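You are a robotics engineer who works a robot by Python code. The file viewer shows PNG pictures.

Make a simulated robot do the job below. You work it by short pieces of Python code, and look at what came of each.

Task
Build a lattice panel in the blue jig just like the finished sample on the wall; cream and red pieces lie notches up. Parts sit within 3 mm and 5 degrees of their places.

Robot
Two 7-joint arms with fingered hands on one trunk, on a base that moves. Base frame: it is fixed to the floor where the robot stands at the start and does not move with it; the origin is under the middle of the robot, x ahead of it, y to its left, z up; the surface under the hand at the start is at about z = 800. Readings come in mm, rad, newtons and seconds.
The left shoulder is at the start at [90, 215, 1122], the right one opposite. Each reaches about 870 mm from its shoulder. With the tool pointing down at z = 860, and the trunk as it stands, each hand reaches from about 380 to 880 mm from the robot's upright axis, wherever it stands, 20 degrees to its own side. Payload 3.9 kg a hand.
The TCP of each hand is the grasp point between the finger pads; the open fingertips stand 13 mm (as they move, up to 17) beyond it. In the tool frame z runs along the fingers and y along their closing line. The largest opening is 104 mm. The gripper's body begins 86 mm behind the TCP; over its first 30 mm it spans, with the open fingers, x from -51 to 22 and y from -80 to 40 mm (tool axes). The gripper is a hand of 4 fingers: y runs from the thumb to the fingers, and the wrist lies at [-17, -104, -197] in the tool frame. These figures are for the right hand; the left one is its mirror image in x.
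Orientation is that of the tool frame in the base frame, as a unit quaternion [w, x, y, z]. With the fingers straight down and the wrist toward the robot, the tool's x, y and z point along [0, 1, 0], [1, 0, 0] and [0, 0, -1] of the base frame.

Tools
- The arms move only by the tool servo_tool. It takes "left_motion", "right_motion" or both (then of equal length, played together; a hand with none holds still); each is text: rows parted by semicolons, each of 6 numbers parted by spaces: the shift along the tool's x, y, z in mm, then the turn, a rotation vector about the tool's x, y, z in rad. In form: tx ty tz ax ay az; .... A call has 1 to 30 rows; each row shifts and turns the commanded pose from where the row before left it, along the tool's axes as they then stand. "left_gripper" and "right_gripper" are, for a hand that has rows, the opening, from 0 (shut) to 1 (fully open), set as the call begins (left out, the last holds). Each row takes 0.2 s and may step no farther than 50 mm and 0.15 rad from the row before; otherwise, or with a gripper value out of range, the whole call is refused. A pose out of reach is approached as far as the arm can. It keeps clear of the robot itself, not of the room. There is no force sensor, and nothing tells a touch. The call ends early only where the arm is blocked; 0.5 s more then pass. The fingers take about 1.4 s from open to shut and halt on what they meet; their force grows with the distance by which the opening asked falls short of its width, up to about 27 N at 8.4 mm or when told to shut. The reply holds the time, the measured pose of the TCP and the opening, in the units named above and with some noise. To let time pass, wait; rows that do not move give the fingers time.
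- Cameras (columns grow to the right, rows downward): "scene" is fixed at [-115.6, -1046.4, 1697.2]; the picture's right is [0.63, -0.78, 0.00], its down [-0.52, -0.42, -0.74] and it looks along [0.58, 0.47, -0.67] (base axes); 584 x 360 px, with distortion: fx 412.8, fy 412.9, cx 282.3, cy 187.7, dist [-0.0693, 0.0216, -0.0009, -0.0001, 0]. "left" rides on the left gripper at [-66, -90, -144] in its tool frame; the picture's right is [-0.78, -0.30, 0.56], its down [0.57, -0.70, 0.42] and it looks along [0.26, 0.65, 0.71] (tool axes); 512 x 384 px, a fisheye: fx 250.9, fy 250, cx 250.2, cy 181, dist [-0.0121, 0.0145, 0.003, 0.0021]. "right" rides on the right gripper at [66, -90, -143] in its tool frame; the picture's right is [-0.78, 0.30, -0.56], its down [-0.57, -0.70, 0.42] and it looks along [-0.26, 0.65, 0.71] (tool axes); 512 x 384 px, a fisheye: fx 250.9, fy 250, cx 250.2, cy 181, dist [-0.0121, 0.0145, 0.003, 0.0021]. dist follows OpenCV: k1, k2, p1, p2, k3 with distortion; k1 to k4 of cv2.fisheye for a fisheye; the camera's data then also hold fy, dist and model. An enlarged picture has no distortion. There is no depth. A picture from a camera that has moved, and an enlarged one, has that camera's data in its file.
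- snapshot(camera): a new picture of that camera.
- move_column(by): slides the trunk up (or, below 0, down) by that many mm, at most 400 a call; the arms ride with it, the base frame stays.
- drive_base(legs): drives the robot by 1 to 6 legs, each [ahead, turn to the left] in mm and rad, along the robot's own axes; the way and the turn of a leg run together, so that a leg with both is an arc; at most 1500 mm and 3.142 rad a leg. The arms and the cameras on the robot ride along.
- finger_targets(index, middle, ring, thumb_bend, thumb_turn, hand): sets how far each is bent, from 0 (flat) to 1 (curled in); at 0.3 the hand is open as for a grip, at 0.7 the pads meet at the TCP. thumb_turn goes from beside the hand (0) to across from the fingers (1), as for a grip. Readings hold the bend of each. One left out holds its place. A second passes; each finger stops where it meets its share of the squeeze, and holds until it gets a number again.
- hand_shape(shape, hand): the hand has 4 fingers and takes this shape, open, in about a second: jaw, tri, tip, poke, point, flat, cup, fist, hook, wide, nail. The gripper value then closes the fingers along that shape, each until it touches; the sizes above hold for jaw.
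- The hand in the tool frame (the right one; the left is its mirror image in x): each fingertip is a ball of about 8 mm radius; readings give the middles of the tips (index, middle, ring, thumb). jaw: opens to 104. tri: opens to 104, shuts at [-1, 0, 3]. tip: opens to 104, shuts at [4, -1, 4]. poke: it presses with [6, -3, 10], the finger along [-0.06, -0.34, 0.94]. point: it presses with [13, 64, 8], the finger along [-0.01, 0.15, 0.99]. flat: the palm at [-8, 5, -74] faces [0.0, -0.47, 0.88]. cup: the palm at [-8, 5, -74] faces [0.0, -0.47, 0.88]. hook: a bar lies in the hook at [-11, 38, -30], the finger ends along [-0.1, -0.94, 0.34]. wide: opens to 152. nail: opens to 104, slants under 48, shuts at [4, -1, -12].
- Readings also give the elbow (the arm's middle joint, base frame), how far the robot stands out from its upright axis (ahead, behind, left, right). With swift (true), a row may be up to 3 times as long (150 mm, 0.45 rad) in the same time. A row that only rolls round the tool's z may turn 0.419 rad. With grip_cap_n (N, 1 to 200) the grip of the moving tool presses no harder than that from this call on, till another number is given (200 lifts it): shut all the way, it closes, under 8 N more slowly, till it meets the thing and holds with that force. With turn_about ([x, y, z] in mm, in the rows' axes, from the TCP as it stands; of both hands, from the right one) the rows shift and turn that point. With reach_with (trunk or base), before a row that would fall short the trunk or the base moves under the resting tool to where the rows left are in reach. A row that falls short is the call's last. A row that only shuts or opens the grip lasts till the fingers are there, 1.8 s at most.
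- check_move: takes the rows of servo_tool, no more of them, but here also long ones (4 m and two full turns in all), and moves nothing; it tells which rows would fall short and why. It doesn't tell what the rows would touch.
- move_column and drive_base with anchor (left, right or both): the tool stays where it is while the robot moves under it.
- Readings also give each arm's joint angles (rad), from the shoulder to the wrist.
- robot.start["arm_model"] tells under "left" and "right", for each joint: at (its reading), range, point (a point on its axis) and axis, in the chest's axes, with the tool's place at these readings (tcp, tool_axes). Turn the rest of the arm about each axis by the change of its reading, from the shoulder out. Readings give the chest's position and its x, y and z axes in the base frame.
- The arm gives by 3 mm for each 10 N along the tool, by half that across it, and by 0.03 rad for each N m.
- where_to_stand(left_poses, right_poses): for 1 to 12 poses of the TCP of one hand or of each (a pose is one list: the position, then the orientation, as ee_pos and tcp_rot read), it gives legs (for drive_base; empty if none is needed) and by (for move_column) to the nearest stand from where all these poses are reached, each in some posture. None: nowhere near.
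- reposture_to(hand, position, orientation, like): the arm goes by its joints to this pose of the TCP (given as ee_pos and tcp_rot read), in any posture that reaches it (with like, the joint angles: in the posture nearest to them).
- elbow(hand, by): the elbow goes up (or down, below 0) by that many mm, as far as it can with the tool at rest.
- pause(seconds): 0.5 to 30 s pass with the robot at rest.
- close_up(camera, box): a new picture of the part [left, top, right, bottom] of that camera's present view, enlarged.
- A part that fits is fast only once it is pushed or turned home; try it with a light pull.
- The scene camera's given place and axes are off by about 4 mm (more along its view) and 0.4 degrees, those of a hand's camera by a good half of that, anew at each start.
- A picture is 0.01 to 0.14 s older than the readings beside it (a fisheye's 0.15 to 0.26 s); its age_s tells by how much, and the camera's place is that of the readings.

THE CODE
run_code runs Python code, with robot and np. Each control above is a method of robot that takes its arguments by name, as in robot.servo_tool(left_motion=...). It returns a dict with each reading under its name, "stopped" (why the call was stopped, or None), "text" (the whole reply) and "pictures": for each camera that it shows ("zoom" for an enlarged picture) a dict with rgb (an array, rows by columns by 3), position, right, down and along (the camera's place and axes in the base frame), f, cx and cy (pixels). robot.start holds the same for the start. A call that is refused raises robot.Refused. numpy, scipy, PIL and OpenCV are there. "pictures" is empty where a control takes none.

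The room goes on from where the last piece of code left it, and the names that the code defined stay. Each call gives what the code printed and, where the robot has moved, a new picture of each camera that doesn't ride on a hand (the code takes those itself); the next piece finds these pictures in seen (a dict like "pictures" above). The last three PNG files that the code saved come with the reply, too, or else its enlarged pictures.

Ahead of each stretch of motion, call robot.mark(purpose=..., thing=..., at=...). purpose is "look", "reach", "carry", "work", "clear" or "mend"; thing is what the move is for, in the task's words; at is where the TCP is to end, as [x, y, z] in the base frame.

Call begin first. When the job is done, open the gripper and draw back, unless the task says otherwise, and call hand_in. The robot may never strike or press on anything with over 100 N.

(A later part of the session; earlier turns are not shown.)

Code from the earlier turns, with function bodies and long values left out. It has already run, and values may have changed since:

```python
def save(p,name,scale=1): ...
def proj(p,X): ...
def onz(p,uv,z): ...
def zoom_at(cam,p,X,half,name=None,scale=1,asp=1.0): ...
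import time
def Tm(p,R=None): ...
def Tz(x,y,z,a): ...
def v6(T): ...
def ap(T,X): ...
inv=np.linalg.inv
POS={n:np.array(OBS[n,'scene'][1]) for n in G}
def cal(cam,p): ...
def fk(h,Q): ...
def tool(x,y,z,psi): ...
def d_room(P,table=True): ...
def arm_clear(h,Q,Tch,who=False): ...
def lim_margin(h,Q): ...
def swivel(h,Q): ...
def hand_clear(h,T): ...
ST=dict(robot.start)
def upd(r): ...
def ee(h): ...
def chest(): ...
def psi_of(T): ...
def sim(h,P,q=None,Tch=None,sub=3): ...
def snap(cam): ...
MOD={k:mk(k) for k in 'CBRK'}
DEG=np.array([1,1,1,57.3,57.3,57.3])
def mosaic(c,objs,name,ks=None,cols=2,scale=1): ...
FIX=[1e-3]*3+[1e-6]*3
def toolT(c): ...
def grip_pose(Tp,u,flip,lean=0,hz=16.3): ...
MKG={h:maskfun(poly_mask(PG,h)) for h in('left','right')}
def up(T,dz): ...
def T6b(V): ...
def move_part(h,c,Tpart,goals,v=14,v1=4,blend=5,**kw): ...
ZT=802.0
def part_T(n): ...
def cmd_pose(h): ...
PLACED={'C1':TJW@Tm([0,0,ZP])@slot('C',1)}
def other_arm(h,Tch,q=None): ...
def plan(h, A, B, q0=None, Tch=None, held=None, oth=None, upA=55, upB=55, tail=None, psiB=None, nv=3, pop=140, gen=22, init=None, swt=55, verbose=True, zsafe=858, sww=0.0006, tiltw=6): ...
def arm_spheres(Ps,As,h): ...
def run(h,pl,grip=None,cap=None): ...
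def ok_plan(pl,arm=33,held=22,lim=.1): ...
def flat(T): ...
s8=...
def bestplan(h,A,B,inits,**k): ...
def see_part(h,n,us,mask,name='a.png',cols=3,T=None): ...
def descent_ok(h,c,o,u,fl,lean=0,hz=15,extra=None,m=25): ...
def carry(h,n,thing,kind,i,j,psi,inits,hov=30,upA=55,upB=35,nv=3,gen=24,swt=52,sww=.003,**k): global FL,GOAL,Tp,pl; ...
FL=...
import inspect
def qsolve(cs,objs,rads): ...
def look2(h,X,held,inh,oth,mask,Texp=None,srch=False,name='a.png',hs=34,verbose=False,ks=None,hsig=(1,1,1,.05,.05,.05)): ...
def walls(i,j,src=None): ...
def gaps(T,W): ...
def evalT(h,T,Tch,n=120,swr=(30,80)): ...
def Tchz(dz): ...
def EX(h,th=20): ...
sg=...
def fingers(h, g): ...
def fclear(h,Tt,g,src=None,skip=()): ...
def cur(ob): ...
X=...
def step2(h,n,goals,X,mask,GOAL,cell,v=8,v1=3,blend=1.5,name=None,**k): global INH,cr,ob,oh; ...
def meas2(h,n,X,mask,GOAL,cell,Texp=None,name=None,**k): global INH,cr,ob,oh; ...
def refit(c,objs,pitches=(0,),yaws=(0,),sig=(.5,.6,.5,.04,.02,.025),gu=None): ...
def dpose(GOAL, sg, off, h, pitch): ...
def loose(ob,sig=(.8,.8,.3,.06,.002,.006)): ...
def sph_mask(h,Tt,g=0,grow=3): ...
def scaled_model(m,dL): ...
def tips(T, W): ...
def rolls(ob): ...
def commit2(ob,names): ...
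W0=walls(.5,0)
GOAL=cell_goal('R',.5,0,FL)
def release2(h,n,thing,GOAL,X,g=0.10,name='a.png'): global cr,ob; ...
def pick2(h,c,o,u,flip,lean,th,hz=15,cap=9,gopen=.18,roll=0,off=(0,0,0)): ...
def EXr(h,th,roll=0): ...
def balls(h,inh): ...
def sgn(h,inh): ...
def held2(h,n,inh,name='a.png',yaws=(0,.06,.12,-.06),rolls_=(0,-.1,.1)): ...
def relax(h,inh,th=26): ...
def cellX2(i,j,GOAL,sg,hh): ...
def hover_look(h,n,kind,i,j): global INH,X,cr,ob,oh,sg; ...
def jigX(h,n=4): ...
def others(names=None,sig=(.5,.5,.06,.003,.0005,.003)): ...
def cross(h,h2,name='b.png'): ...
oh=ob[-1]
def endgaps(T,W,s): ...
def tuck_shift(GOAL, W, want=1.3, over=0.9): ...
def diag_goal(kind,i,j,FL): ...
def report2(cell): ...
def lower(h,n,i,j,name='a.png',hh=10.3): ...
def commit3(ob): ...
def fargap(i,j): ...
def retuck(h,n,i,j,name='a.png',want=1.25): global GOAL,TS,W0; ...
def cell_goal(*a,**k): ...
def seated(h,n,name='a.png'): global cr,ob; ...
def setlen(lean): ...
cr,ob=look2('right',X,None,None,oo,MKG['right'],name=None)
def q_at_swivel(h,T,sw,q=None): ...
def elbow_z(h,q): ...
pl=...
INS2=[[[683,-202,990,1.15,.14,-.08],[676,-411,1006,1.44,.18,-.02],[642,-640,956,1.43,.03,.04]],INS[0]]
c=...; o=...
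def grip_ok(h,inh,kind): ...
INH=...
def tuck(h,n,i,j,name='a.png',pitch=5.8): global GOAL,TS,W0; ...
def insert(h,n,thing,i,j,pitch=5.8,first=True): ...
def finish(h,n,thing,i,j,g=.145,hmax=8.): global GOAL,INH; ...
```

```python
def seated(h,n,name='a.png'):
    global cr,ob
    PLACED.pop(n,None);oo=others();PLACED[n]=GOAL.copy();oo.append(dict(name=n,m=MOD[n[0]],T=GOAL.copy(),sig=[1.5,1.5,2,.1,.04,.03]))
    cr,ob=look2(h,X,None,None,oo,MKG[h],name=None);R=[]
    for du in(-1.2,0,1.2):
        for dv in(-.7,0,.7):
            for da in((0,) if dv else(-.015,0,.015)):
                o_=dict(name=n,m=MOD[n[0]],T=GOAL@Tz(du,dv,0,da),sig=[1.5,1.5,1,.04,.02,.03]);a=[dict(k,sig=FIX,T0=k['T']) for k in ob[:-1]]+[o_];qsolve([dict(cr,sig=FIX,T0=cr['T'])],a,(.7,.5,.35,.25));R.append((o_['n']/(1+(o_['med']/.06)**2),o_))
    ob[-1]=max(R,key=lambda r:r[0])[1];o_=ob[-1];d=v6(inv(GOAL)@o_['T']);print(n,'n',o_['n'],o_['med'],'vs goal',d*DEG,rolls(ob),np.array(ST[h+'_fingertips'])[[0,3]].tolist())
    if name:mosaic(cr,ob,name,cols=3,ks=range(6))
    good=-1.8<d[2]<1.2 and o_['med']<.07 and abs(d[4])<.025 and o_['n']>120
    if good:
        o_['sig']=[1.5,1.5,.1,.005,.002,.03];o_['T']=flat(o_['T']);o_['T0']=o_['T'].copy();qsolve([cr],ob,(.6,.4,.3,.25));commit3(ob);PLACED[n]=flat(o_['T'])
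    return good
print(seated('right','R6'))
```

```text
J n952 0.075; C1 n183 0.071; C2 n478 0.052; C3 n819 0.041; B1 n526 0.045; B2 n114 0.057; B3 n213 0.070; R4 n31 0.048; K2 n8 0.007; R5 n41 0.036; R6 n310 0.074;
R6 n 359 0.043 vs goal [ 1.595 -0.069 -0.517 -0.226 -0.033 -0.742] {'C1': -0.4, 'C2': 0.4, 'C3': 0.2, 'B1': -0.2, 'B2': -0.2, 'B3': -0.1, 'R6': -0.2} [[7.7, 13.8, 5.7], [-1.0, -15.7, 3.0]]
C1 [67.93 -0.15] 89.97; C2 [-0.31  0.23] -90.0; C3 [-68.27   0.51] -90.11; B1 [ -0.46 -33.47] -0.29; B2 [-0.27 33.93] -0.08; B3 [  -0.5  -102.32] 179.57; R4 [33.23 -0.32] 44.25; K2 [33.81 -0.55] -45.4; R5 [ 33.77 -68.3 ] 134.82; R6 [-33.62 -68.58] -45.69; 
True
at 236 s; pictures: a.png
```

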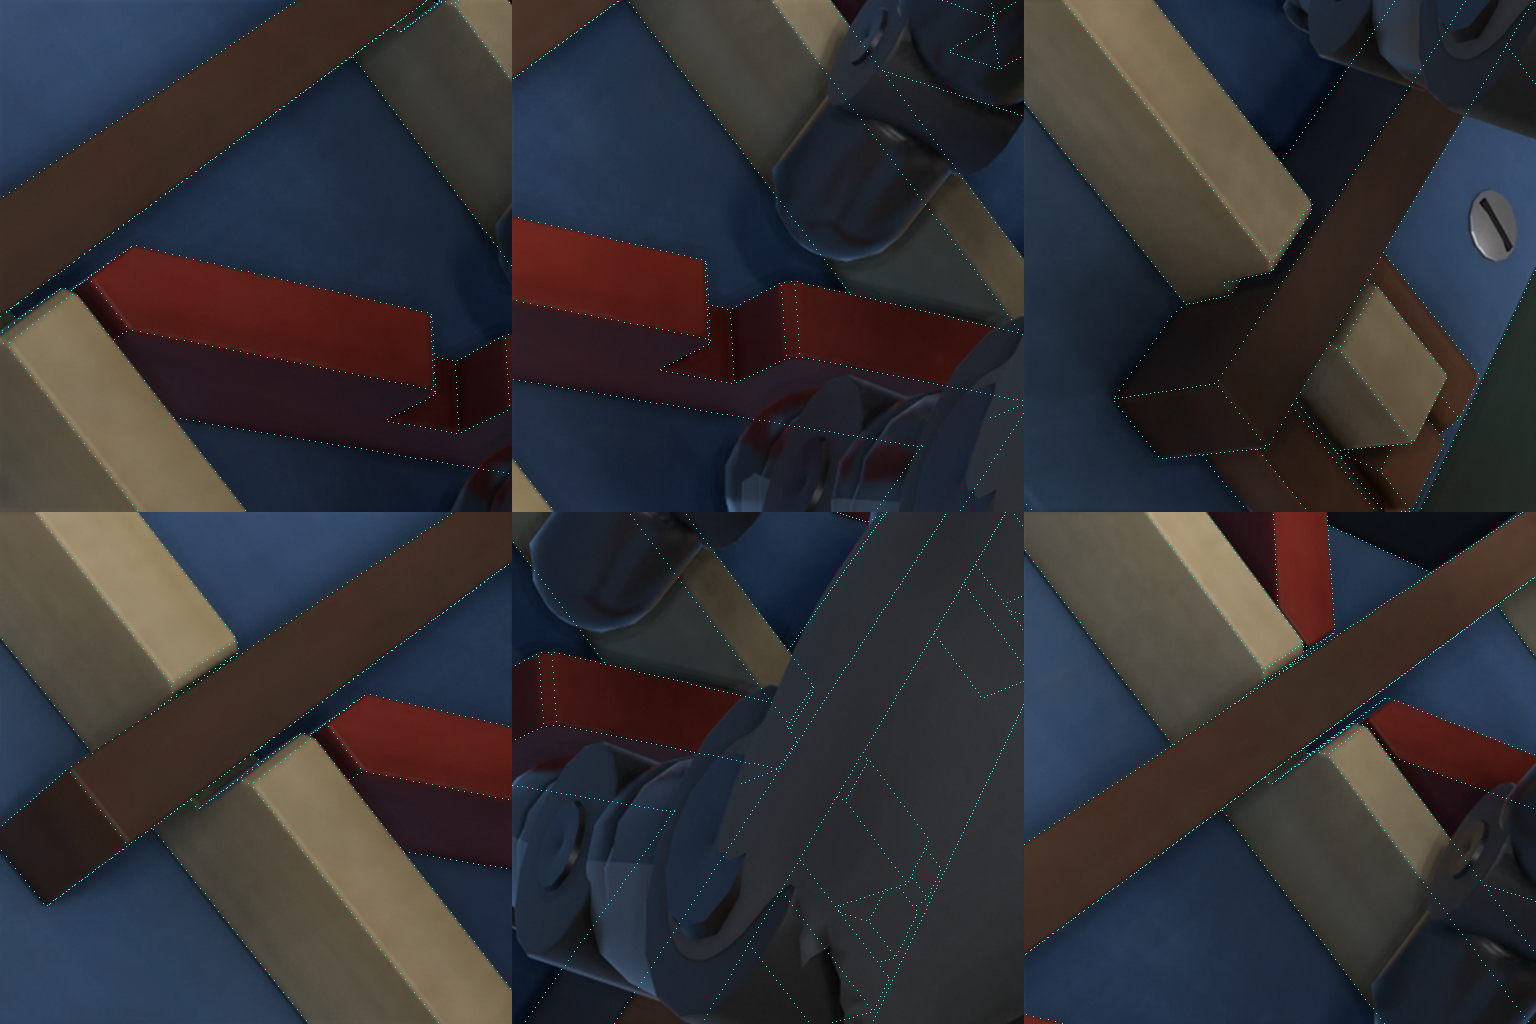

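```python
pS=snap('scene');zs=zoom_at('scene',pS,np.array([515,-640,815.]),32,'a.png',2);zs2=zoom_at('scene',pS,np.array([735,-185,840.]),30,'b.png',2);pR=snap('right');save(pR,'c.png',2)
```

```text
at 236 s; pictures: a.png, b.png, c.png
```

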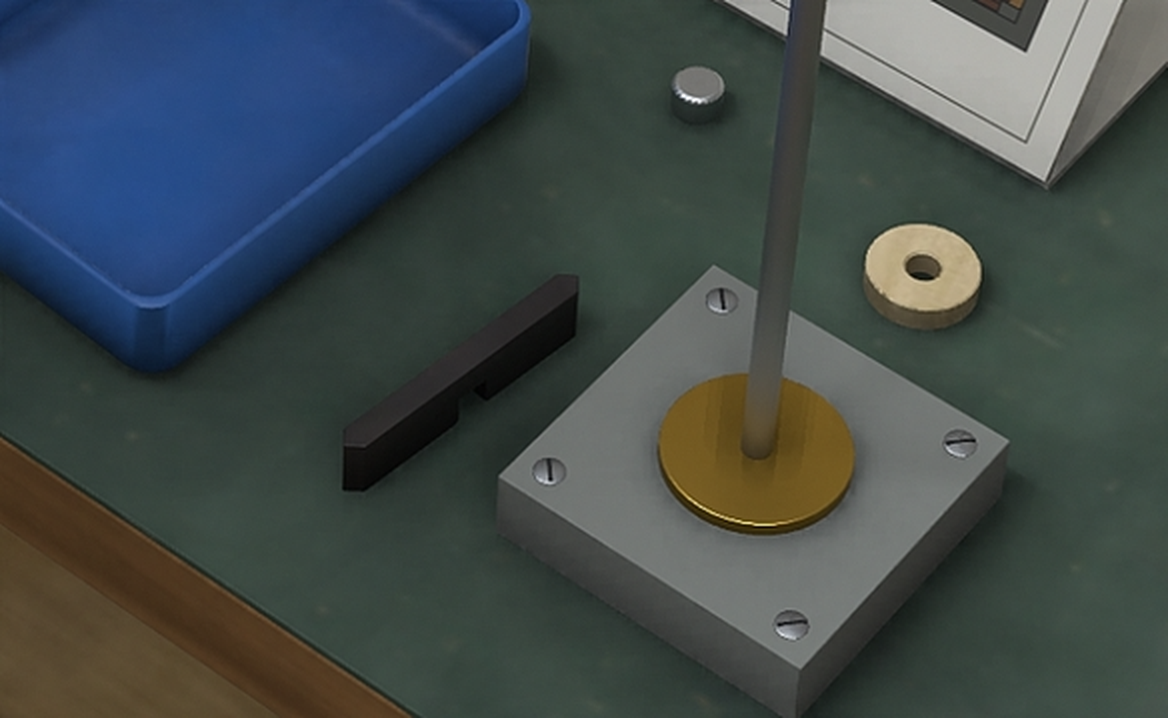

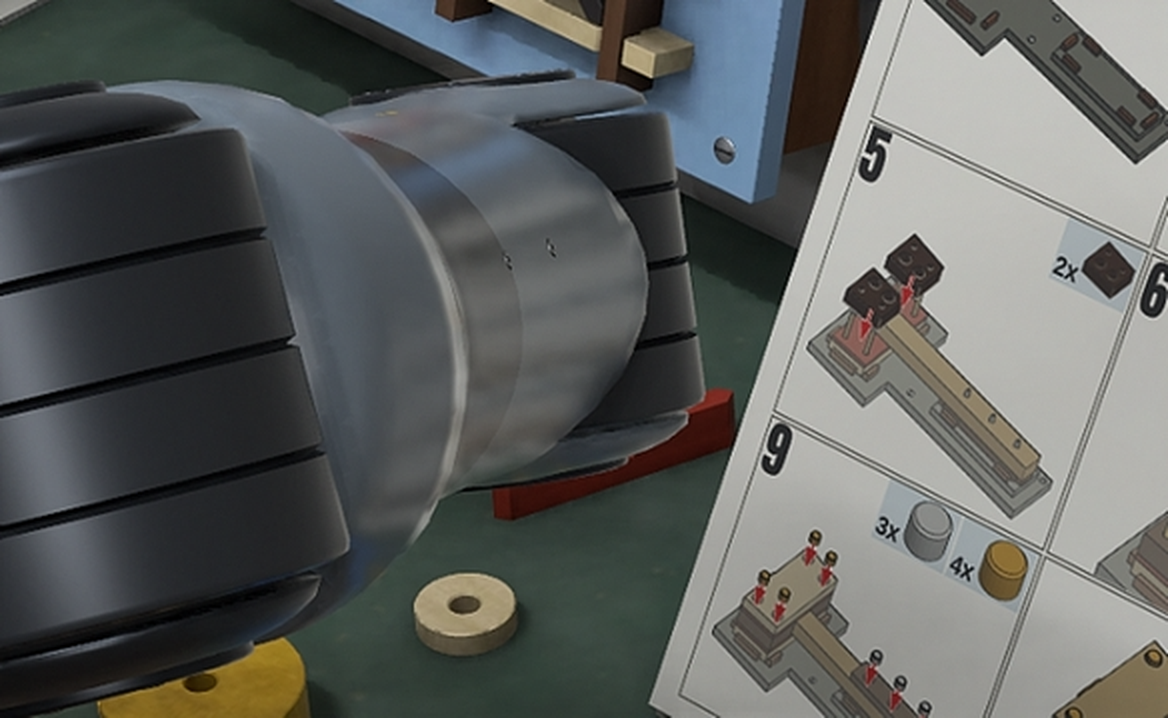

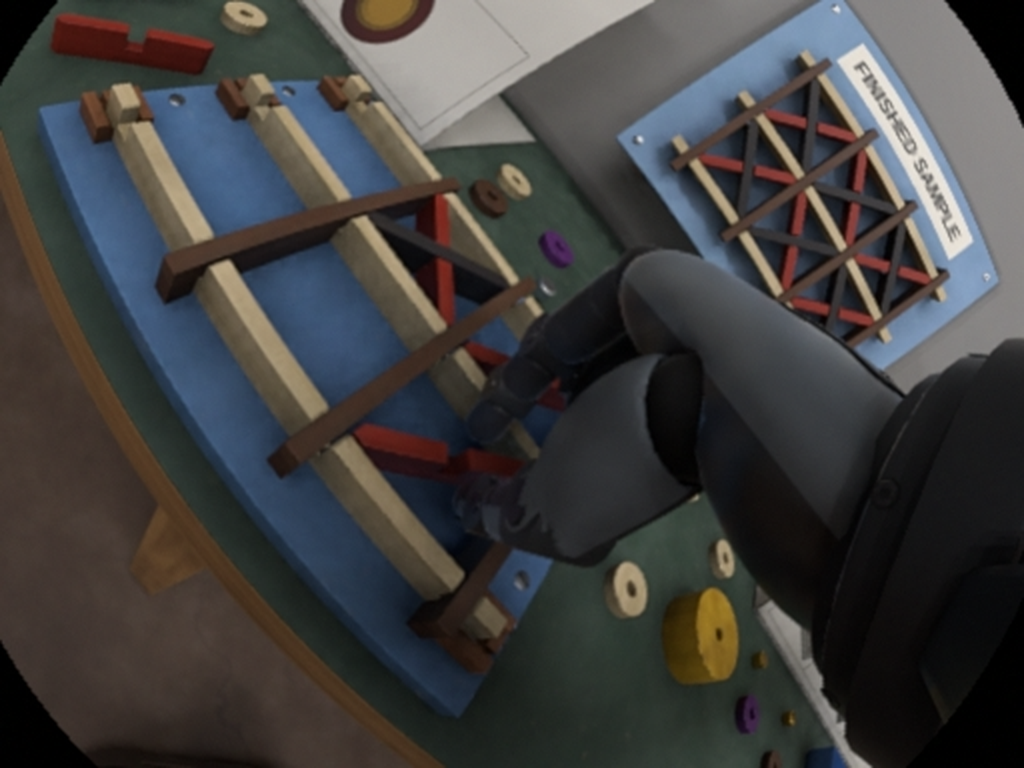

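```python
zc=cal('scene',zs);px=lambda u,v:np.array([(u+.5)/2-.5,(v+.5)/2-.5])
def height_of(z,top,bot):
    b=onz(z,px(*bot),ZT);hs=np.arange(0,80,.1);return b,hs[np.argmin(np.linalg.norm(proj(z,b+hs[:,None]*[0,0,1])-px(*top),axis=1))]
b,hh=height_of(zc,(499,477),(498,527));print(b,hh);BASEC=np.array([onz(zc,px(*p),ZT+hh) for p in((499,477),(714,265),(1009,441),(801,668))]);print(BASEC,ap(inv(part_T('K1')),BASEC).round(1))
b,hh=height_of(zc,(150,305),(152,372));print(b,hh,[ap(inv(part_T('K1')),onz(zc,px(*p),ZT+hh)).round(1) for p in((170,305),(520,25))])
print([ap(inv(part_T('K1')),onz(zc,px(*p),ZT+17.4)).round(1) for p in((344,445),(579,276))],onz(zc,px(757,455),ZT+22))
for fl in(0,1):
  for lean in(-20,0,15,25,35):
    u=15.5*(1 if fl==0 else -1);T=grip_pose(part_T('K1'),u,fl,lean,15)@EX('right',24);print('K1',fl,lean,'psi%d'%np.degrees(psi_of(T)),hand_clear('right',T),[evalT('right',T,Tchz(dz),swr=(35,75)) for dz in(0,80)])
for fl in(0,1):
  for lean in(-15,0,15,25):
    u=15.5*(1 if fl==0 else -1);T=grip_pose(part_T('K3'),u,fl,lean,15)@EX('right',24);print('K3',fl,lean,'psi%d'%np.degrees(psi_of(T)),hand_clear('right',T),[evalT('right',T,Tchz(dz),swr=(45,68)) for dz in(0,80)])
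```

```text
[ 478.977 -646.475  801.843] 19.3
[[ 478.717 -646.1    821.143]
 [ 568.412 -647.653  821.143]
 [ 566.617 -736.944  821.143]
 [ 477.54  -735.373  821.143]] [[ -21.1  -34.1   19.3]
 [  67.8  -22.4   19.3]
 [  79.3 -110.9   19.3]
 [  -9.  -122.6   19.3]]
[ 463.439 -548.192  801.843] 25.8 [array([-47.1,  57.1,  25.8]), array([87.4, 67.5, 25.8])]
[array([-41. ,  -0.1,  17.4]), array([41.1, -0.6, 17.4])] [ 522.034 -692.301  823.843]
K1 0 -20 psi58 (-18, 'rod') ['cl -26 rod    lim0.22 sw47', 'cl -31 rod    lim0.40 sw53']
K1 0 0 psi57 (-26, 'rod') ['cl -21 rod    lim0.12 sw54', 'cl -21 rod    lim0.28 sw53']
K1 0 15 psi58 (7, 'rod') ['cl  17 rod    lim0.04 sw56', 'cl  17 rod    lim0.21 sw54']
K1 0 25 psi59 (21, 'rod') ['cl  42 rod    lim0.03 sw61', 'cl  42 rod    lim0.16 sw53']
K1 0 35 psi61 (35, 'rod') ['cl  33 bench  lim0.04 sw60', 'cl  33 bench  lim0.13 sw60']
K1 1 -20 psi-121 (30, 'rod') [None, None]
K1 1 0 psi-122 (46, 'rod') [None, None]
K1 1 15 psi-121 (53, 'rod') [None, 'cl  64 bench  lim0.18 sw35']
K1 1 25 psi-120 (55, 'rod') [None, 'cl  57 bench  lim0.16 sw35']
K1 1 35 psi-118 (57, 'rod') [None, 'cl  45 bench  lim0.09 sw68']
K3 0 -15 psi88 (148, 'rod') ['cl  64 bench  lim0.05 sw67', 'cl  64 bench  lim0.18 sw66']
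K3 0 0 psi87 (154, 'rod') ['cl  67 bench  lim0.12 sw67', 'cl  67 bench  lim0.22 sw67']
K3 0 15 psi88 (160, 'rod') ['cl  59 bench  lim0.15 sw67', 'cl  59 bench  lim0.23 sw67']
K3 0 25 psi90 (164, 'rod') ['cl  48 bench  lim0.13 sw66', 'cl  48 bench  lim0.19 sw67']
K3 1 -15 psi-91 (90, 'rod') ['cl   9 rod    lim0.36 sw46', 'cl   9 rod    lim0.26 sw65']
K3 1 0 psi-92 (102, 'rod') ['cl  39 rod    lim0.23 sw57', 'cl  42 rod    lim0.24 sw61']
K3 1 15 psi-91 (117, 'rod') ['cl  64 bench  lim0.25 sw53', 'cl  64 bench  lim0.29 sw55']
K3 1 25 psi-89 (133, 'rod') ['cl  58 bench  lim0.25 sw53', 'cl  58 bench  lim0.30 sw54']
at 236 s; pictures: none, as the robot has not moved
```

```python
POS['K4']=np.array([819.8,-911.5,1.793])
def wall_d(P):
    xw=863.5-.019*(-900-P[...,1]);dw=xw-P[...,0];dp=np.hypot(np.clip(dw-4.5,0,None),np.clip(849-P[...,2],0,None));return np.minimum(dw,np.where(dw<4.5,np.where(P[...,2]>849,dw-4.5,dw),dp))
def backside(g):
    F=fingers('right',g)[:5];return np.r_[F,[[10.5,33+.2*g,-50,9.5],[11,32,-70,10],[-12,32,-70,10],[-35,30,-73,10],[-11,22,-30,10],[-33,20,-34,10],[0,15,-88,25],[-28,15,-88,25]]]
for u in(-15.5,15.5):
  for lean in(-25,-10,0):
    for roll in(-10,-15,-20):
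        T=grip_pose(part_T('K4'),u,1,lean,15)@EXr('right',26,roll);S=backside(6.5);cl_=np.min([wall_d(ap(up(T,k),S[:,:3]))-S[:,3] for k in(0,8,16)],0)
        print(u,lean,roll,'psi%d'%np.degrees(psi_of(T)),T[:3,2].round(2),'wall',cl_.min().round(1),cl_.argmin(),'balls',ap(inv(part_T('K4'))@T,[[8.5,15,4.5],[-.5,-16,3]])[:,2].round(1),hand_clear('right',T),evalT('right',T,chest(),swr=(45,72)))
```

```text
-15.5 -25 -10 psi-7 [ 0.26 -0.37 -0.89] wall -1.1 4 balls [14.  8.] (-1, 'wall') cl  33 bench  lim0.64 sw56
-15.5 -25 -15 psi-6 [ 0.34 -0.34 -0.88] wall 2.3 4 balls [15.2  6.8] (1, 'wall') cl  25 bench  lim0.63 sw55
-15.5 -25 -20 psi-4 [ 0.42 -0.31 -0.85] wall 5.2 2 balls [16.4  5.5] (3, 'wall') cl  16 bench  lim0.63 sw55
-15.5 -10 -10 psi-11 [ 0.21 -0.13 -0.97] wall -3.5 4 balls [13.6  8.6] (-2, 'wall') cl  46 rod    lim0.67 sw56
-15.5 -10 -15 psi-11 [ 0.29 -0.11 -0.95] wall -0.2 4 balls [14.9  7.3] (0, 'wall') cl  38 bench  lim0.67 sw54
-15.5 -10 -20 psi-11 [ 0.37 -0.08 -0.93] wall 3.3 4 balls [16.2  5.9] (2, 'wall') cl  28 bench  lim0.66 sw54
-15.5 0 -10 psi-13 [ 0.17  0.04 -0.98] wall -5.0 4 balls [13.2  9.2] (-4, 'wall') cl  45 rod    lim0.64 sw71
-15.5 0 -15 psi-14 [ 0.25  0.06 -0.97] wall -1.8 4 balls [14.5  7.8] (-1, 'wall') cl  43 bench  lim0.70 sw58
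-15.5 0 -20 psi-14 [ 0.33  0.08 -0.94] wall 1.5 4 balls [15.9  6.4] (1, 'wall') cl  32 bench  lim0.72 sw52
15.5 -25 -10 psi-7 [ 0.26 -0.37 -0.89] wall 6.3 4 balls [14.  8.] (6, 'wall') cl  29 rod    lim0.55 sw62
15.5 -25 -15 psi-6 [ 0.34 -0.34 -0.88] wall 9.7 4 balls [15.2  6.8] (8, 'wall') cl  24 bench  lim0.59 sw56
15.5 -25 -20 psi-4 [ 0.42 -0.31 -0.85] wall 12.6 2 balls [16.4  5.5] (10, 'wall') cl  16 bench  lim0.59 sw54
15.5 -10 -10 psi-11 [ 0.21 -0.13 -0.97] wall 3.9 4 balls [13.6  8.6] (5, 'wall') cl  46 rod    lim0.55 sw64
15.5 -10 -15 psi-11 [ 0.29 -0.11 -0.95] wall 7.2 4 balls [14.9  7.3] (7, 'wall') cl  38 bench  lim0.62 sw55
15.5 -10 -20 psi-11 [ 0.37 -0.08 -0.93] wall 10.7 4 balls [16.2  5.9] (9, 'wall') cl  28 bench  lim0.61 sw55
15.5 0 -10 psi-13 [ 0.17  0.04 -0.98] wall 2.4 4 balls [13.2  9.2] (3, 'wall') cl  47 rod    lim0.67 sw55
15.5 0 -15 psi-14 [ 0.25  0.06 -0.97] wall 5.6 4 balls [14.5  7.8] (6, 'wall') cl  43 bench  lim0.64 sw56
15.5 0 -20 psi-14 [ 0.33  0.08 -0.94] wall 8.9 4 balls [15.9  6.4] (8, 'wall') cl  32 bench  lim0.64 sw55
at 236 s; pictures: none, as the robot has not moved
```

```python
setlen(10)
A=cmd_pose('right');Tg=grip_pose(part_T('K4'),16,1,-10,15)@EXr('right',26,-13);B=Tm([-20,0,40])@Tg
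INw=[[[640,-150,960,.2,.1,0],[690,-450,1040,0,.3,0],[700,-760,1010,-.2,.2,0]],[[680,-203,1030,.6,.1,.2],[715,-484,1045,0.2,.3,.2],[700,-730,1020,-.1,.25,0]],[[620,-200,1000,.3,.2,0],[660,-480,1070,.1,.4,0],[700,-780,1000,-.1,.2,-.1]]]
pl=bestplan('right',A,B,INw,oth=other_arm('right',chest()),upA=35,upB=20,psiB=psi_of(Tg),nv=3,gen=26,swt=62,sww=.002)
print(ok_plan(pl),pl['o']['arm'].round(),pl['o']['hand'].round(),pl['o']['lim'].round(2))
```

```text
Traceback (most recent call last):
  File "code150", line 4, in <module>
    pl=bestplan('right',A,B,INw,oth=other_arm('right',chest()),upA=35,upB=20,psiB=psi_of(Tg),nv=3,gen=26,swt=62,sww=.002)
  File "code68", line 5, in bestplan
    R=[plan(h,A,B,init=i,verbose=False,**k) for i in inits];print([round(r['cost'],1) for r in R]);p=min(R,key=lambda r:r['cost']);print(p['s'],p['q'],np.round(p['X'].reshape(-1,6),2).tolist());return p
       ~~~~^^^^^^^^^^^^^^^^^^^^^^^^^^^^^^^^
TypeError: 'int' object is not callable
at 236 s; pictures: scene
```

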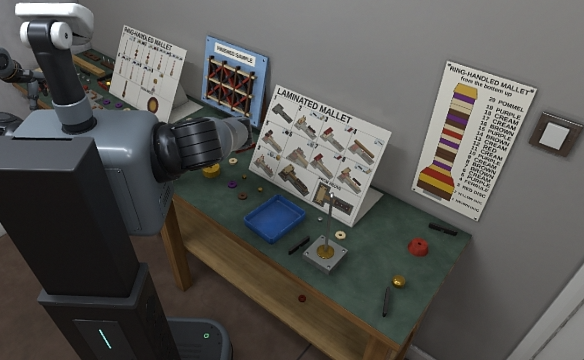

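```python
import linecache,gc,dis,types
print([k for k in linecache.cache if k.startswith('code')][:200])
hits=[(k,i) for k,v in linecache.cache.items() if len(v)>2 for i,l in enumerate(v[2]) if l.startswith('def roll(')];print(hits)
print([f for f in gc.get_objects() if isinstance(f,types.FunctionType) and f.__name__=='roll' and f.__module__ in(None,'__main__','builtins')])
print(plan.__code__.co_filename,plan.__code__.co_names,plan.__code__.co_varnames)
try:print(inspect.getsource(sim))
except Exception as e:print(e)
```

```text
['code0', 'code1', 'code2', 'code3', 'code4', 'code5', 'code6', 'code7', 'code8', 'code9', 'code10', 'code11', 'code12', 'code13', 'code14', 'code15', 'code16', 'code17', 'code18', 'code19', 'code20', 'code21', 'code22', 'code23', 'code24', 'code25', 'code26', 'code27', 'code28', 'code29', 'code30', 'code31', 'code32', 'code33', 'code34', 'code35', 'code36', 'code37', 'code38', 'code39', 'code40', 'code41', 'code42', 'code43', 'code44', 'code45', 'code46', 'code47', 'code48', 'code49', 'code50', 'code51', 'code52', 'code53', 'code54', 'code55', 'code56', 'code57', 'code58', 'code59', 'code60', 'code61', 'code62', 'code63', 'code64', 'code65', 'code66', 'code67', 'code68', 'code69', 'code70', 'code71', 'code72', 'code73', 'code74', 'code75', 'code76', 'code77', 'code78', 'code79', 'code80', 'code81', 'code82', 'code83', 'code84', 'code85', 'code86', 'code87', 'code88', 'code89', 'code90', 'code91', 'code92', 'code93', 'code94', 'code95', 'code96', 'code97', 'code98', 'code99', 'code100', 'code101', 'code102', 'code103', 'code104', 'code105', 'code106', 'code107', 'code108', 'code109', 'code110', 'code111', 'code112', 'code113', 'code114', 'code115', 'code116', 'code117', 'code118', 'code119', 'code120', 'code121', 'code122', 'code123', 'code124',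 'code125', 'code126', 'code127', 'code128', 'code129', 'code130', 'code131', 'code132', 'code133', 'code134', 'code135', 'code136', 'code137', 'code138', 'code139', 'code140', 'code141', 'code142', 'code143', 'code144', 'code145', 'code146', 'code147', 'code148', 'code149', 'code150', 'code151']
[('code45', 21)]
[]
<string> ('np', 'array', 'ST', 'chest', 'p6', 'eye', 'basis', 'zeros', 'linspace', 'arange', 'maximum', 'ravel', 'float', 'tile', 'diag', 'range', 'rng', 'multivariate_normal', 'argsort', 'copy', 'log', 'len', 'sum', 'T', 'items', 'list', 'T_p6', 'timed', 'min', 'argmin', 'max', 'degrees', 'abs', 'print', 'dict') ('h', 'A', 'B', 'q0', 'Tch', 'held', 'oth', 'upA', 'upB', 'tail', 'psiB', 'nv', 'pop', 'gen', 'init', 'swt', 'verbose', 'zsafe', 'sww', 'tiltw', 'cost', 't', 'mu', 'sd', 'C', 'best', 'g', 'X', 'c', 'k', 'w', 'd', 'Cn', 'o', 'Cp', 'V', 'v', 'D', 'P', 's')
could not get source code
at 236 s; pictures: none, as the robot has not moved
```

```python
Ls=linecache.cache['code45'][2];k=22
while Ls[k].startswith((' ','\t')):k+=1
src=''.join(Ls[21:k]);print(src);exec(src)
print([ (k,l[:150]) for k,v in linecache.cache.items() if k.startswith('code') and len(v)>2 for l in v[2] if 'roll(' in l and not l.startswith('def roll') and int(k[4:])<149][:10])
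pl=bestplan('right',A,B,INw,oth=other_arm('right',chest()),upA=35,upB=20,psiB=psi_of(Tg),nv=3,gen=26,swt=62,sww=.002)
print(ok_plan(pl),pl['o']['arm'].round(),pl['o']['hand'].round(),pl['o']['lim'].round(2))
```

```text
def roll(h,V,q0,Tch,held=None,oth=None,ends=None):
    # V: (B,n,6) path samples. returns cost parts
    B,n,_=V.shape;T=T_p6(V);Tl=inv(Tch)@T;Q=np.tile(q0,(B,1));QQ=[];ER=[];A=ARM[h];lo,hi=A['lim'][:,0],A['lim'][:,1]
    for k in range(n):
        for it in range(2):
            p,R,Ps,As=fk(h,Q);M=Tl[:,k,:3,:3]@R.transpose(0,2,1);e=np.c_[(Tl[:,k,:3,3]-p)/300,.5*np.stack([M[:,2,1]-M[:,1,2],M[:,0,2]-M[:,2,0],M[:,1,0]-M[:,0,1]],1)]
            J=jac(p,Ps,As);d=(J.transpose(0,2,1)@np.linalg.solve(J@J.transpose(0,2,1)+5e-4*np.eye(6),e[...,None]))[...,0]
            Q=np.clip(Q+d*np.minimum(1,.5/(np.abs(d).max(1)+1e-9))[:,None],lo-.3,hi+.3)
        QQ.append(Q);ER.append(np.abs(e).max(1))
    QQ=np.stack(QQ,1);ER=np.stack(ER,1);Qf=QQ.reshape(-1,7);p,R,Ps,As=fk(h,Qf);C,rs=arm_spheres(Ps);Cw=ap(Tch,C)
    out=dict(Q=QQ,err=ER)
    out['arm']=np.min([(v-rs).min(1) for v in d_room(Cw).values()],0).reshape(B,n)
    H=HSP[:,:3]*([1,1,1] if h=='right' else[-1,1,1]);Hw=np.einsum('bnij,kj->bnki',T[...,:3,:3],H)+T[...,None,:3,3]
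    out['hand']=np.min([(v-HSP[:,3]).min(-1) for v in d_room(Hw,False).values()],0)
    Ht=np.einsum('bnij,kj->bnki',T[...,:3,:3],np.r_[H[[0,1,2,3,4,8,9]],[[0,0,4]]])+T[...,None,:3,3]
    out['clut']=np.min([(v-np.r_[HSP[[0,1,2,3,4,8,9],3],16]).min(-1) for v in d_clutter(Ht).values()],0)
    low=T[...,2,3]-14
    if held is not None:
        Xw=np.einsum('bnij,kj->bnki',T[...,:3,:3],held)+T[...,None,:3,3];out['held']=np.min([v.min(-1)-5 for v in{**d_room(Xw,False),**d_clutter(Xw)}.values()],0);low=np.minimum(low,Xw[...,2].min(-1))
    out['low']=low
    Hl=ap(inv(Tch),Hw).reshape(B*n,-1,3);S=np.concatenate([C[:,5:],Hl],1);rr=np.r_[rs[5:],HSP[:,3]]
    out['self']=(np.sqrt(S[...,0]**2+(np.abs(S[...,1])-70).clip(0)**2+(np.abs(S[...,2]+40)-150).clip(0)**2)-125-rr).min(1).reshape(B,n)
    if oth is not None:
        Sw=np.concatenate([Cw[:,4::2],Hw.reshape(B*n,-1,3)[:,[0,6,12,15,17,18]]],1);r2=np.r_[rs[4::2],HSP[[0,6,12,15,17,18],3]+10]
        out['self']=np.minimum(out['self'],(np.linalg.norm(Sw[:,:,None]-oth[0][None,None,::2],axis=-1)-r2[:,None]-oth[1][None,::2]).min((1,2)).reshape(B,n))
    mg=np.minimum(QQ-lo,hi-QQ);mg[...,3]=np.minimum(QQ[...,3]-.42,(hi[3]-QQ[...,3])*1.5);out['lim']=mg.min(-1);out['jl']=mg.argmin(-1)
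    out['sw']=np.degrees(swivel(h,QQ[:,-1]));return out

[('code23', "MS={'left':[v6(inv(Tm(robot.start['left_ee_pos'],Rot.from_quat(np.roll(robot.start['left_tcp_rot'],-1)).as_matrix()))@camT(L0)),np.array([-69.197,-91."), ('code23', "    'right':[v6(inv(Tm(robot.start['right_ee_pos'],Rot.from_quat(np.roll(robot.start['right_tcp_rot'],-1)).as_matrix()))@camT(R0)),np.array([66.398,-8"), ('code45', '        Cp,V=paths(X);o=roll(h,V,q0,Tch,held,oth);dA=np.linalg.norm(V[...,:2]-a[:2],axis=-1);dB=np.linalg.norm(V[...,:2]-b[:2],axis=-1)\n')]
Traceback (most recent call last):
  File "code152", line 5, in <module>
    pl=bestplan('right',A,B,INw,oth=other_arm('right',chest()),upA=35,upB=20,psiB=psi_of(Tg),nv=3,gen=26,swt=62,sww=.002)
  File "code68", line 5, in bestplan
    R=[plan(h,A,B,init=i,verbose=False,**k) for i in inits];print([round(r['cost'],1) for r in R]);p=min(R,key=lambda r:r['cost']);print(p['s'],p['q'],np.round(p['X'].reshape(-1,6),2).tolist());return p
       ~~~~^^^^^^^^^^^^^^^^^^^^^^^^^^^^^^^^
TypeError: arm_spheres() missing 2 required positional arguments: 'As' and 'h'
at 236 s; pictures: none, as the robot has not moved
```

```python
i0=s8.index('def roll(');i1=s8.index('\ndef ',i0+5);exec(s8[i0:i1])
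FUN0={k:v for k,v in globals().items() if isinstance(v,types.FunctionType)}
pl=bestplan('right',A,B,INw,oth=other_arm('right',chest()),upA=35,upB=20,psiB=psi_of(Tg),nv=3,gen=26,swt=62,sww=.002)
print(ok_plan(pl),pl['o']['arm'].round(),pl['o']['hand'].round(),pl['o']['lim'].round(2))
```

```text
[np.float64(19.9), np.float64(20.3), np.float64(19.9)]
cost 19.9 rows 27 arm 44 hand 26 clut 40 self 173 lim 0.18(j6) err 0.029 sw 54 zmax 1002 tilt 22 [-0.602  0.74   0.878  1.458  0.868 -0.698  0.005] [[660.47, -172.84, 1015.1, 0.25, 0.36, 0.29], [690.56, -441.27, 994.67, 0.07, 0.42, 0.04], [641.78, -759.19, 988.11, -0.2, 0.3, 0.0]]
True [ 76.  83.  90.  98. 106. 117. 130. 131. 127. 125. 127. 117.  90.  68.  59.  69. 102. 110.  78.  63.  62.  62.  64.  67.  65.  63.  59.  55.  50.  46.  44.  44.  47.
  48.  49.  49.  49.  49.  48.  48.] [183. 184. 186. 189. 192. 196. 202. 194. 181. 166. 150. 134. 112.  84.  63.  54.  49.  44.  41.  40.  40.  42.  44.  45.  45.  40.  43.  62.  85.  95.  81.  67.  55.
  45.  37.  32.  29.  27.  26.  26.] [0.22 0.21 0.2  0.19 0.18 0.19 0.19 0.21 0.23 0.27 0.31 0.36 0.31 0.28 0.26 0.25 0.26 0.28 0.26 0.24 0.23 0.24 0.26 0.31 0.28 0.26 0.25 0.26 0.28 0.31 0.35 0.39 0.44
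 0.47 0.5  0.52 0.53 0.54 0.55 0.55]
at 236 s; pictures: none, as the robot has not moved
```

```python
def robust(h,pl,ds=(-6,6)):
    ok=True;w0=np.degrees(swivel(h,np.array(ST[h+'_joint angles'])[None]))[0]
    for d_ in ds:
        q0=q_at_swivel(h,pl['P'][0],w0+d_);Q=sim(h,pl['P'],q0,chest(),sub=2)[0];cl_=arm_clear(h,Q,chest()).min();print(d_,'clear',cl_.round(),'lim',lim_margin(h,Q).min().round(2),'sw',np.degrees(swivel(h,Q[::max(1,len(Q)//8)])).round(),Q[-1].round(2));ok&=cl_>25 and lim_margin(h,Q).min()>.03
    return ok
if robust('right',pl):
    robot.mark(purpose='reach',thing='second black diagonal',at=[float(v) for v in Tg[:3,3]]);run('right',pl)
    c,o=see_part('right','K4',(30,8,-20),MKG['right']);save(c['p'],'b.png',2);pS=snap('scene');zs=zoom_at('scene',pS,ap(ee('right'),[0,15,-35]),24,'c.png',2)
```

```text
-6 clear -9.0 lim 0.15 sw [63. 62. 64. 69. 64. 57. 54. 50. 45.] [-0.49  0.68  0.96  1.45  0.82 -0.79 -0.1 ]
6 clear 88.0 lim 0.03 sw [ 75.  75.  83. 108. 133. 122. 142. 163. 147.] [ 1.66  2.28 -2.54  1.32  2.83 -0.02 -0.87]
at 236 s; pictures: none, as the robot has not moved
```

```python
def robust(h,pl,q0=None,ds=(-5,5),verbose=True):
    ok=True;q0=np.array(ST[h+'_joint angles']) if q0 is None else q0;w0=np.degrees(swivel(h,q0[None]))[0];out=[]
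    for d_ in ds:
        q=q_at_swivel(h,pl['P'][0],w0+d_,q0);Q=sim(h,pl['P'],q,chest(),sub=2)[0];cl_=arm_clear(h,Q,chest()).min();lm=lim_margin(h,Q).min();sw=np.degrees(swivel(h,Q[-1:]))[0];out.append((d_,round(cl_),round(lm,2),round(sw)));ok&=cl_>22 and lm>.03 and sw<100
    if verbose:print('robust',ok,out)
    return ok
A2=up(A,45)
for sw in(54,59,63):
    q0=q_at_swivel('right',A2,sw);print(sw,elbow_z('right',q0)-elbow_z('right',q_at_swivel('right',A2,69)))
    pl=bestplan('right',A2,B,INw[:2],q0=q0,oth=other_arm('right',chest()),upA=5,upB=20,psiB=psi_of(Tg),nv=3,gen=26,swt=68,sww=.004);print(ok_plan(pl));robust('right',pl,q0)
```

```text
54 -49.609563708538985
[np.float64(27.2), np.float64(26.3)]
cost 26.3 rows 27 arm 44 hand 26 clut 40 self 163 lim 0.09(j6) err 0.030 sw 58 zmax 1024 tilt 16 [-0.645  0.769  0.843  1.458  0.887 -0.659  0.05 ] [[713.57, -230.91, 1042.5, 1.31, 0.04, 0.17], [686.11, -474.6, 1011.81, 0.57, 0.11, 0.2], [674.2, -749.15, 1022.98, -0.24, 0.24, -0.03]]
False
robust False [(-5, -4, np.float64(0.1), 48), (5, 67, np.float64(0.03), 144)]
59 -33.61808181217998
[np.float64(25.4), np.float64(25.2)]
cost 25.2 rows 27 arm 44 hand 26 clut 40 self 163 lim 0.10(j6) err 0.030 sw 61 zmax 1018 tilt 16 [-0.669  0.785  0.825  1.458  0.897 -0.637  0.075] [[687.74, -238.59, 1035.42, 1.05, 0.22, 0.28], [686.09, -495.84, 1006.67, 0.28, 0.24, 0.19], [675.42, -775.09, 1011.82, -0.52, 0.24, 0.02]]
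True
robust False [(-5, -7, np.float64(0.1), 51), (5, 75, np.float64(0.03), 168)]
63 -20.053077644477753
[np.float64(24.3), np.float64(24.3)]
cost 24.3 rows 27 arm 44 hand 26 clut 40 self 163 lim 0.11(j6) err 0.030 sw 59 zmax 1010 tilt 18 [-0.657  0.777  0.834  1.458  0.892 -0.648  0.062] [[662.54, -174.51, 1024.25, 0.72, 0.22, 0.41], [692.46, -452.41, 1001.06, 0.23, 0.3, 0.23], [652.1, -746.96, 1004.61, -0.39, 0.31, 0.06]]
True
robust False [(-5, -9, np.float64(0.11), 50), (5, 77, np.float64(0.03), 144)]
at 236 s; pictures: none, as the robot has not moved
```

```python
roll1=roll;ROB={'q':[]}
def roll(h,V,q0,Tch,held=None,oth=None,ends=None):
    o=roll1(h,V,q0,Tch,held,oth)
    for q in ROB['q']:
        o2=roll1(h,V,q,Tch,None,None);o['arm']=np.minimum(o['arm'],o2['arm']+10);o['lim']=np.minimum(o['lim'],o2['lim']+.06);o['err']=np.maximum(o['err'],o2['err'])
        o['lim']=np.where((o2['sw']>100)[:,None],np.minimum(o['lim'],0),o['lim'])
    return o
def setrob(h,A,q0=None,ds=(-6,3)):
    q0=np.array(ST[h+'_joint angles']) if q0 is None else q0;w0=np.degrees(swivel(h,q0[None]))[0];ROB['q']=[q_at_swivel(h,A,w0+d_,q0) for d_ in ds]
t0=time.time();INw2=INw[:2]+[[[680,-203,1030,.9,.03,.2],[715,-484,1060,0,.16,.2],[691,-760,1050,-.8,.22,-.09]]]
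RP={}
for sw in(52,60):
    q0=q_at_swivel('right',A2,sw);setrob('right',A2,q0)
    pl=bestplan('right',A2,B,INw2,q0=q0,oth=other_arm('right',chest()),upA=5,upB=20,psiB=psi_of(Tg),nv=3,gen=24,swt=62,sww=.001);print(ok_plan(pl));robust('right',pl,q0,(-6,3));RP[sw]=pl
print(time.time()-t0)
```

```text
[np.float64(36.6), np.float64(33.1), np.float64(34.2)]
cost 33.1 rows 33 arm 40 hand 26 clut 40 self 163 lim 0.09(j6) err 0.037 sw 53 zmax 1115 tilt 19 [-0.592  0.734  0.886  1.458  0.864 -0.706 -0.005] [[671.93, -206.27, 1103.97, 1.91, -0.07, 0.32], [725.31, -461.06, 1127.85, 0.64, 0.42, 0.35], [695.99, -765.82, 1055.88, -0.45, 0.29, -0.01]]
False
robust False [(-6, 13, np.float64(0.04), 43), (3, 39, np.float64(0.11), 53)]
[np.float64(57.5), np.float64(32.5), np.float64(31.4)]
cost 31.4 rows 31 arm 39 hand 26 clut 40 self 163 lim 0.10(j6) err 0.035 sw 57 zmax 1102 tilt 25 [-0.633  0.761  0.853  1.458  0.882 -0.67   0.038] [[761.6, -224.94, 1150.69, 1.07, 0.06, 0.77], [722.61, -472.82, 1054.89, 0.39, 0.37, -0.31], [693.65, -866.74, 1075.19, -1.01, -0.01, 0.08]]
True
robust False [(-6, 15, np.float64(0.07), 49), (3, 44, np.float64(0.13), 58)]
107.77356624603271
at 236 s; pictures: none, as the robot has not moved
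```

```python
ROB['q']=[]
qB=RP[60]['qB']
for T,nm in((B,'hover'),(Tg,'grip'),(Tm([-60,0,60])@B,'back')):
    print(nm,[(sw,int(arm_clear('right',q_at_swivel('right',T,sw,qB)[None],chest())[0])) for sw in(35,40,45,50,55,60,65,70)])
q0=q_at_swivel('right',A2,53)
for nm,S in(('a',tool(690,-860,930,np.radians(60))),('b',tool(690,-880,940,np.radians(30))),('c',Tm([-90,10,70])@B)):
    pl=bestplan('right',A2,S,[INS2[0]],q0=q0,oth=other_arm('right',chest()),upA=5,upB=1,psiB=psi_of(S),nv=3,gen=18,swt=55,sww=.001);robust('right',pl,q0,(-6,3))
    q=q_at_swivel('right',A2,47);Q=sim('right',pl['P'],q,chest(),sub=2)[0];print(arm_clear('right',Q,chest())[::3].round(),np.degrees(swivel('right',Q))[::3].round())
```

```text
hover [(35, 24), (40, 32), (45, 38), (50, 44), (55, 49), (60, 53), (65, 57), (70, 61)]
grip [(35, 13), (40, 20), (45, 26), (50, 33), (55, 39), (60, 42), (65, 42), (70, 42)]
back [(35, 48), (40, 52), (45, 57), (50, 62), (55, 66), (60, 71), (65, 74), (70, 76)]
[np.float64(23.2)]
cost 23.2 rows 25 arm 45 hand 40 clut 78 self 163 lim 0.09(j6) err 0.025 sw 59 zmax 1004 tilt 7 [-0.667  1.05   1.152  1.153  1.69  -1.713 -1.343] [[684.89, -191.92, 997.95, 1.25, 0.15, 0.01], [669.66, -401.93, 1008.35, 1.36, 0.09, 0.01], [661.28, -616.23, 989.21, 1.32, 0.04, -0.01]]
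robust False [(-6, -14, np.float64(0.1), 49), (3, 53, np.float64(0.11), 60)]
[ 65.  84.  50. -16.  12.  28.  49.  83.  78.] [48. 53. 62. 67. 58. 51. 49. 48. 48.]
[np.float64(23.3)]
cost 23.3 rows 25 arm 45 hand 42 clut 85 self 163 lim 0.09(j6) err 0.029 sw 56 zmax 1009 tilt 7 [-0.758  0.888  1.235  1.406  1.548 -1.457 -0.845] [[691.1, -214.7, 1005.38, 1.3, 0.13, 0.02], [669.98, -436.4, 1013.47, 1.21, 0.1, 0.01], [668.08, -650.88, 988.31, 0.96, 0.04, -0.01]]
robust False [(-6, -10, np.float64(0.1), 45), (3, 53, np.float64(0.11), 57)]
[ 65.  84.  34. -12.  21.  38.  54.  91. 104.] [48. 54. 64. 68. 58. 51. 48. 46. 45.]
[np.float64(24.1)]
cost 24.1 rows 25 arm 45 hand 40 clut 75 self 133 lim 0.09(j6) err 0.029 sw 49 zmax 1010 tilt 16 [-0.741  0.509  1.131  1.856  0.901 -0.941 -0.036] [[692.6, -214.94, 1017.11, 1.32, 0.11, 0.03], [692.39, -424.17, 1007.95, 1.1, 0.08, 0.02], [664.61, -622.33, 1002.68, 0.51, 0.02, 0.08]]
robust False [(-6, -12, np.float64(0.1), 39), (3, 53, np.float64(0.11), 51)]
[ 65.  86.  31. -14.  23.  45.  46.  47.  54.] [48. 54. 64. 67. 57. 50. 45. 41. 38.]
at 236 s; pictures: none, as the robot has not moved
```

```python
for sw in(47,50,53):
    q=q_at_swivel('right',A2,sw);Q=sim('right',pl['P'],q,chest(),sub=2)[0];cl_,who=arm_clear('right',Q,chest(),True);k=cl_.argmin();p_,R_,Ps,As=fk('right',Q);C,rs=arm_spheres(Ps,As,'right');Cw=ap(chest(),C);dd=d_room(Cw[k])[who[k]]-rs
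    print(sw,len(Q),k,who[k],cl_[k].round(),'sphere',dd.argmin(),len(rs),Cw[k][dd.argmin()].round(),rs[dd.argmin()],'elbow',ap(chest(),Ps[k,3]).round(),'tcp',pl['P'][min(k+1,len(pl['P'])-1)][:3,3].round(),Q[k].round(2));print(cl_.round())
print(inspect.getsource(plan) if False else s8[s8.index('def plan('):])
```

```text
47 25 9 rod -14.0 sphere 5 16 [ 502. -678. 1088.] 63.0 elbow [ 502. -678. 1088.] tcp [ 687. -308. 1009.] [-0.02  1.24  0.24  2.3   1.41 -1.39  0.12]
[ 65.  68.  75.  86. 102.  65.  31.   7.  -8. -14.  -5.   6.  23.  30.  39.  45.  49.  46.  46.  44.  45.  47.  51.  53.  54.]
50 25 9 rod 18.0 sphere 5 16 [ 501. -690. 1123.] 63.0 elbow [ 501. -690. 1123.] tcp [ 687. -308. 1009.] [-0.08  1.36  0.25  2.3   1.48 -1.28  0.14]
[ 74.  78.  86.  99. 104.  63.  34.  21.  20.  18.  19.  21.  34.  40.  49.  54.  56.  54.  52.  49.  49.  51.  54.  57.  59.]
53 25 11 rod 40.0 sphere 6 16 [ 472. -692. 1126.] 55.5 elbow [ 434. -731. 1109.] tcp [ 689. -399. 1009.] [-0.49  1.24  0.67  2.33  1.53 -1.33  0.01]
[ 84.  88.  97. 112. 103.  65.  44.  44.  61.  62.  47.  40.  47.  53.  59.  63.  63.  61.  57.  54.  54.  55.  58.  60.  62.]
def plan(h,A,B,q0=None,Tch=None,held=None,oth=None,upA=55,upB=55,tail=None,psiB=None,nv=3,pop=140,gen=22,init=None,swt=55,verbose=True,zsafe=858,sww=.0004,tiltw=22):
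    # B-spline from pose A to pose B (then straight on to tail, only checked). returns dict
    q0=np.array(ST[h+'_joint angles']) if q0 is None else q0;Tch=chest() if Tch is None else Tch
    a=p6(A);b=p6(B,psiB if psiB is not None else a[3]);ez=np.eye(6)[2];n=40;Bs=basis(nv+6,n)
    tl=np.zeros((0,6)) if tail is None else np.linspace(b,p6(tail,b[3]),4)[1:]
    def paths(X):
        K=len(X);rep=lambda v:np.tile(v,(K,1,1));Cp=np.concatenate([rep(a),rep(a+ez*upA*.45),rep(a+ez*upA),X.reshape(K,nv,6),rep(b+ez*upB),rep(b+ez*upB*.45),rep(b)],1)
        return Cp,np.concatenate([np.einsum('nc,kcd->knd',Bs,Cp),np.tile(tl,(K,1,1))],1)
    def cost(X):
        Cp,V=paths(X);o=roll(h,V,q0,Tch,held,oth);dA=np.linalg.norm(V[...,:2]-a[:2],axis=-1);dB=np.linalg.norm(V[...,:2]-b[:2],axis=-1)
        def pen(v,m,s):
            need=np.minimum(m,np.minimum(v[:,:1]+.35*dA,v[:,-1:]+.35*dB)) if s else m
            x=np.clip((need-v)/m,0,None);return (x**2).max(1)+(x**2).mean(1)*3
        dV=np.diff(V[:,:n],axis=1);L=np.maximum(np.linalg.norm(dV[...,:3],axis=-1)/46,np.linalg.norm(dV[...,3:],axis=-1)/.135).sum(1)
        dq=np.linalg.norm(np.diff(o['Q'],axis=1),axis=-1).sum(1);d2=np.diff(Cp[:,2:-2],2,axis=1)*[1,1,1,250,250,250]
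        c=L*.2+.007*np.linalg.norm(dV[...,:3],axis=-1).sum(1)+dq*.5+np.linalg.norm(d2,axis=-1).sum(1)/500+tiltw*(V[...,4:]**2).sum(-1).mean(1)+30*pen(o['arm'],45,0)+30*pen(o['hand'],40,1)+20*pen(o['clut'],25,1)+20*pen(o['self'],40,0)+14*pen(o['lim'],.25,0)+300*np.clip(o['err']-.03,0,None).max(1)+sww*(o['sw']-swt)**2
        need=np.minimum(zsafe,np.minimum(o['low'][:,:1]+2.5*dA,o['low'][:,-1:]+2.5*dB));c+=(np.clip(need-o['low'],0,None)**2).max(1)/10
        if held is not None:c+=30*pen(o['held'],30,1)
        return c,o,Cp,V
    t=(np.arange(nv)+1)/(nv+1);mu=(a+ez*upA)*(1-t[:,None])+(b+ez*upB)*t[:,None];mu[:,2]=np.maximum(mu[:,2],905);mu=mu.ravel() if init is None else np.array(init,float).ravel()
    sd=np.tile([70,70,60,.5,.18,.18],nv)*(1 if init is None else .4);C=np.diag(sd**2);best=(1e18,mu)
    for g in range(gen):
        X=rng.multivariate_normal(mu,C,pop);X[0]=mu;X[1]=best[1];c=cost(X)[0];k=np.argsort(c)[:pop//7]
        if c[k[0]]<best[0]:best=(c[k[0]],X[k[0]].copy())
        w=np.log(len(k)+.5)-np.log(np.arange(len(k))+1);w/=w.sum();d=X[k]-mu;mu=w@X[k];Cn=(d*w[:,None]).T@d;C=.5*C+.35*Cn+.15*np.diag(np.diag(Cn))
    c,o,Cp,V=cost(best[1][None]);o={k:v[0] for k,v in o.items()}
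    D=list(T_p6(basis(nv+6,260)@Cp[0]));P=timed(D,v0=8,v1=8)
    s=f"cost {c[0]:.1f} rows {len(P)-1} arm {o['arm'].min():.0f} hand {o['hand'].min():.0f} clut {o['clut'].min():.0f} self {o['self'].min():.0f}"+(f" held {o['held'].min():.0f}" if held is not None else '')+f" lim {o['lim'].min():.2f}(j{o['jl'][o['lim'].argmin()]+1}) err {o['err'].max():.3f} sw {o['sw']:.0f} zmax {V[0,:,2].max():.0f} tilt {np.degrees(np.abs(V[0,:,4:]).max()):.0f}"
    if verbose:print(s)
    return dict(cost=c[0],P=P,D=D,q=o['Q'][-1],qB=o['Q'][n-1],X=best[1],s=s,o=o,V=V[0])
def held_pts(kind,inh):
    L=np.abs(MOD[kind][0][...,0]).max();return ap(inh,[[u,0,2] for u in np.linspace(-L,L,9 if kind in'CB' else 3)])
at 236 s; pictures: none, as the robot has not moved
```

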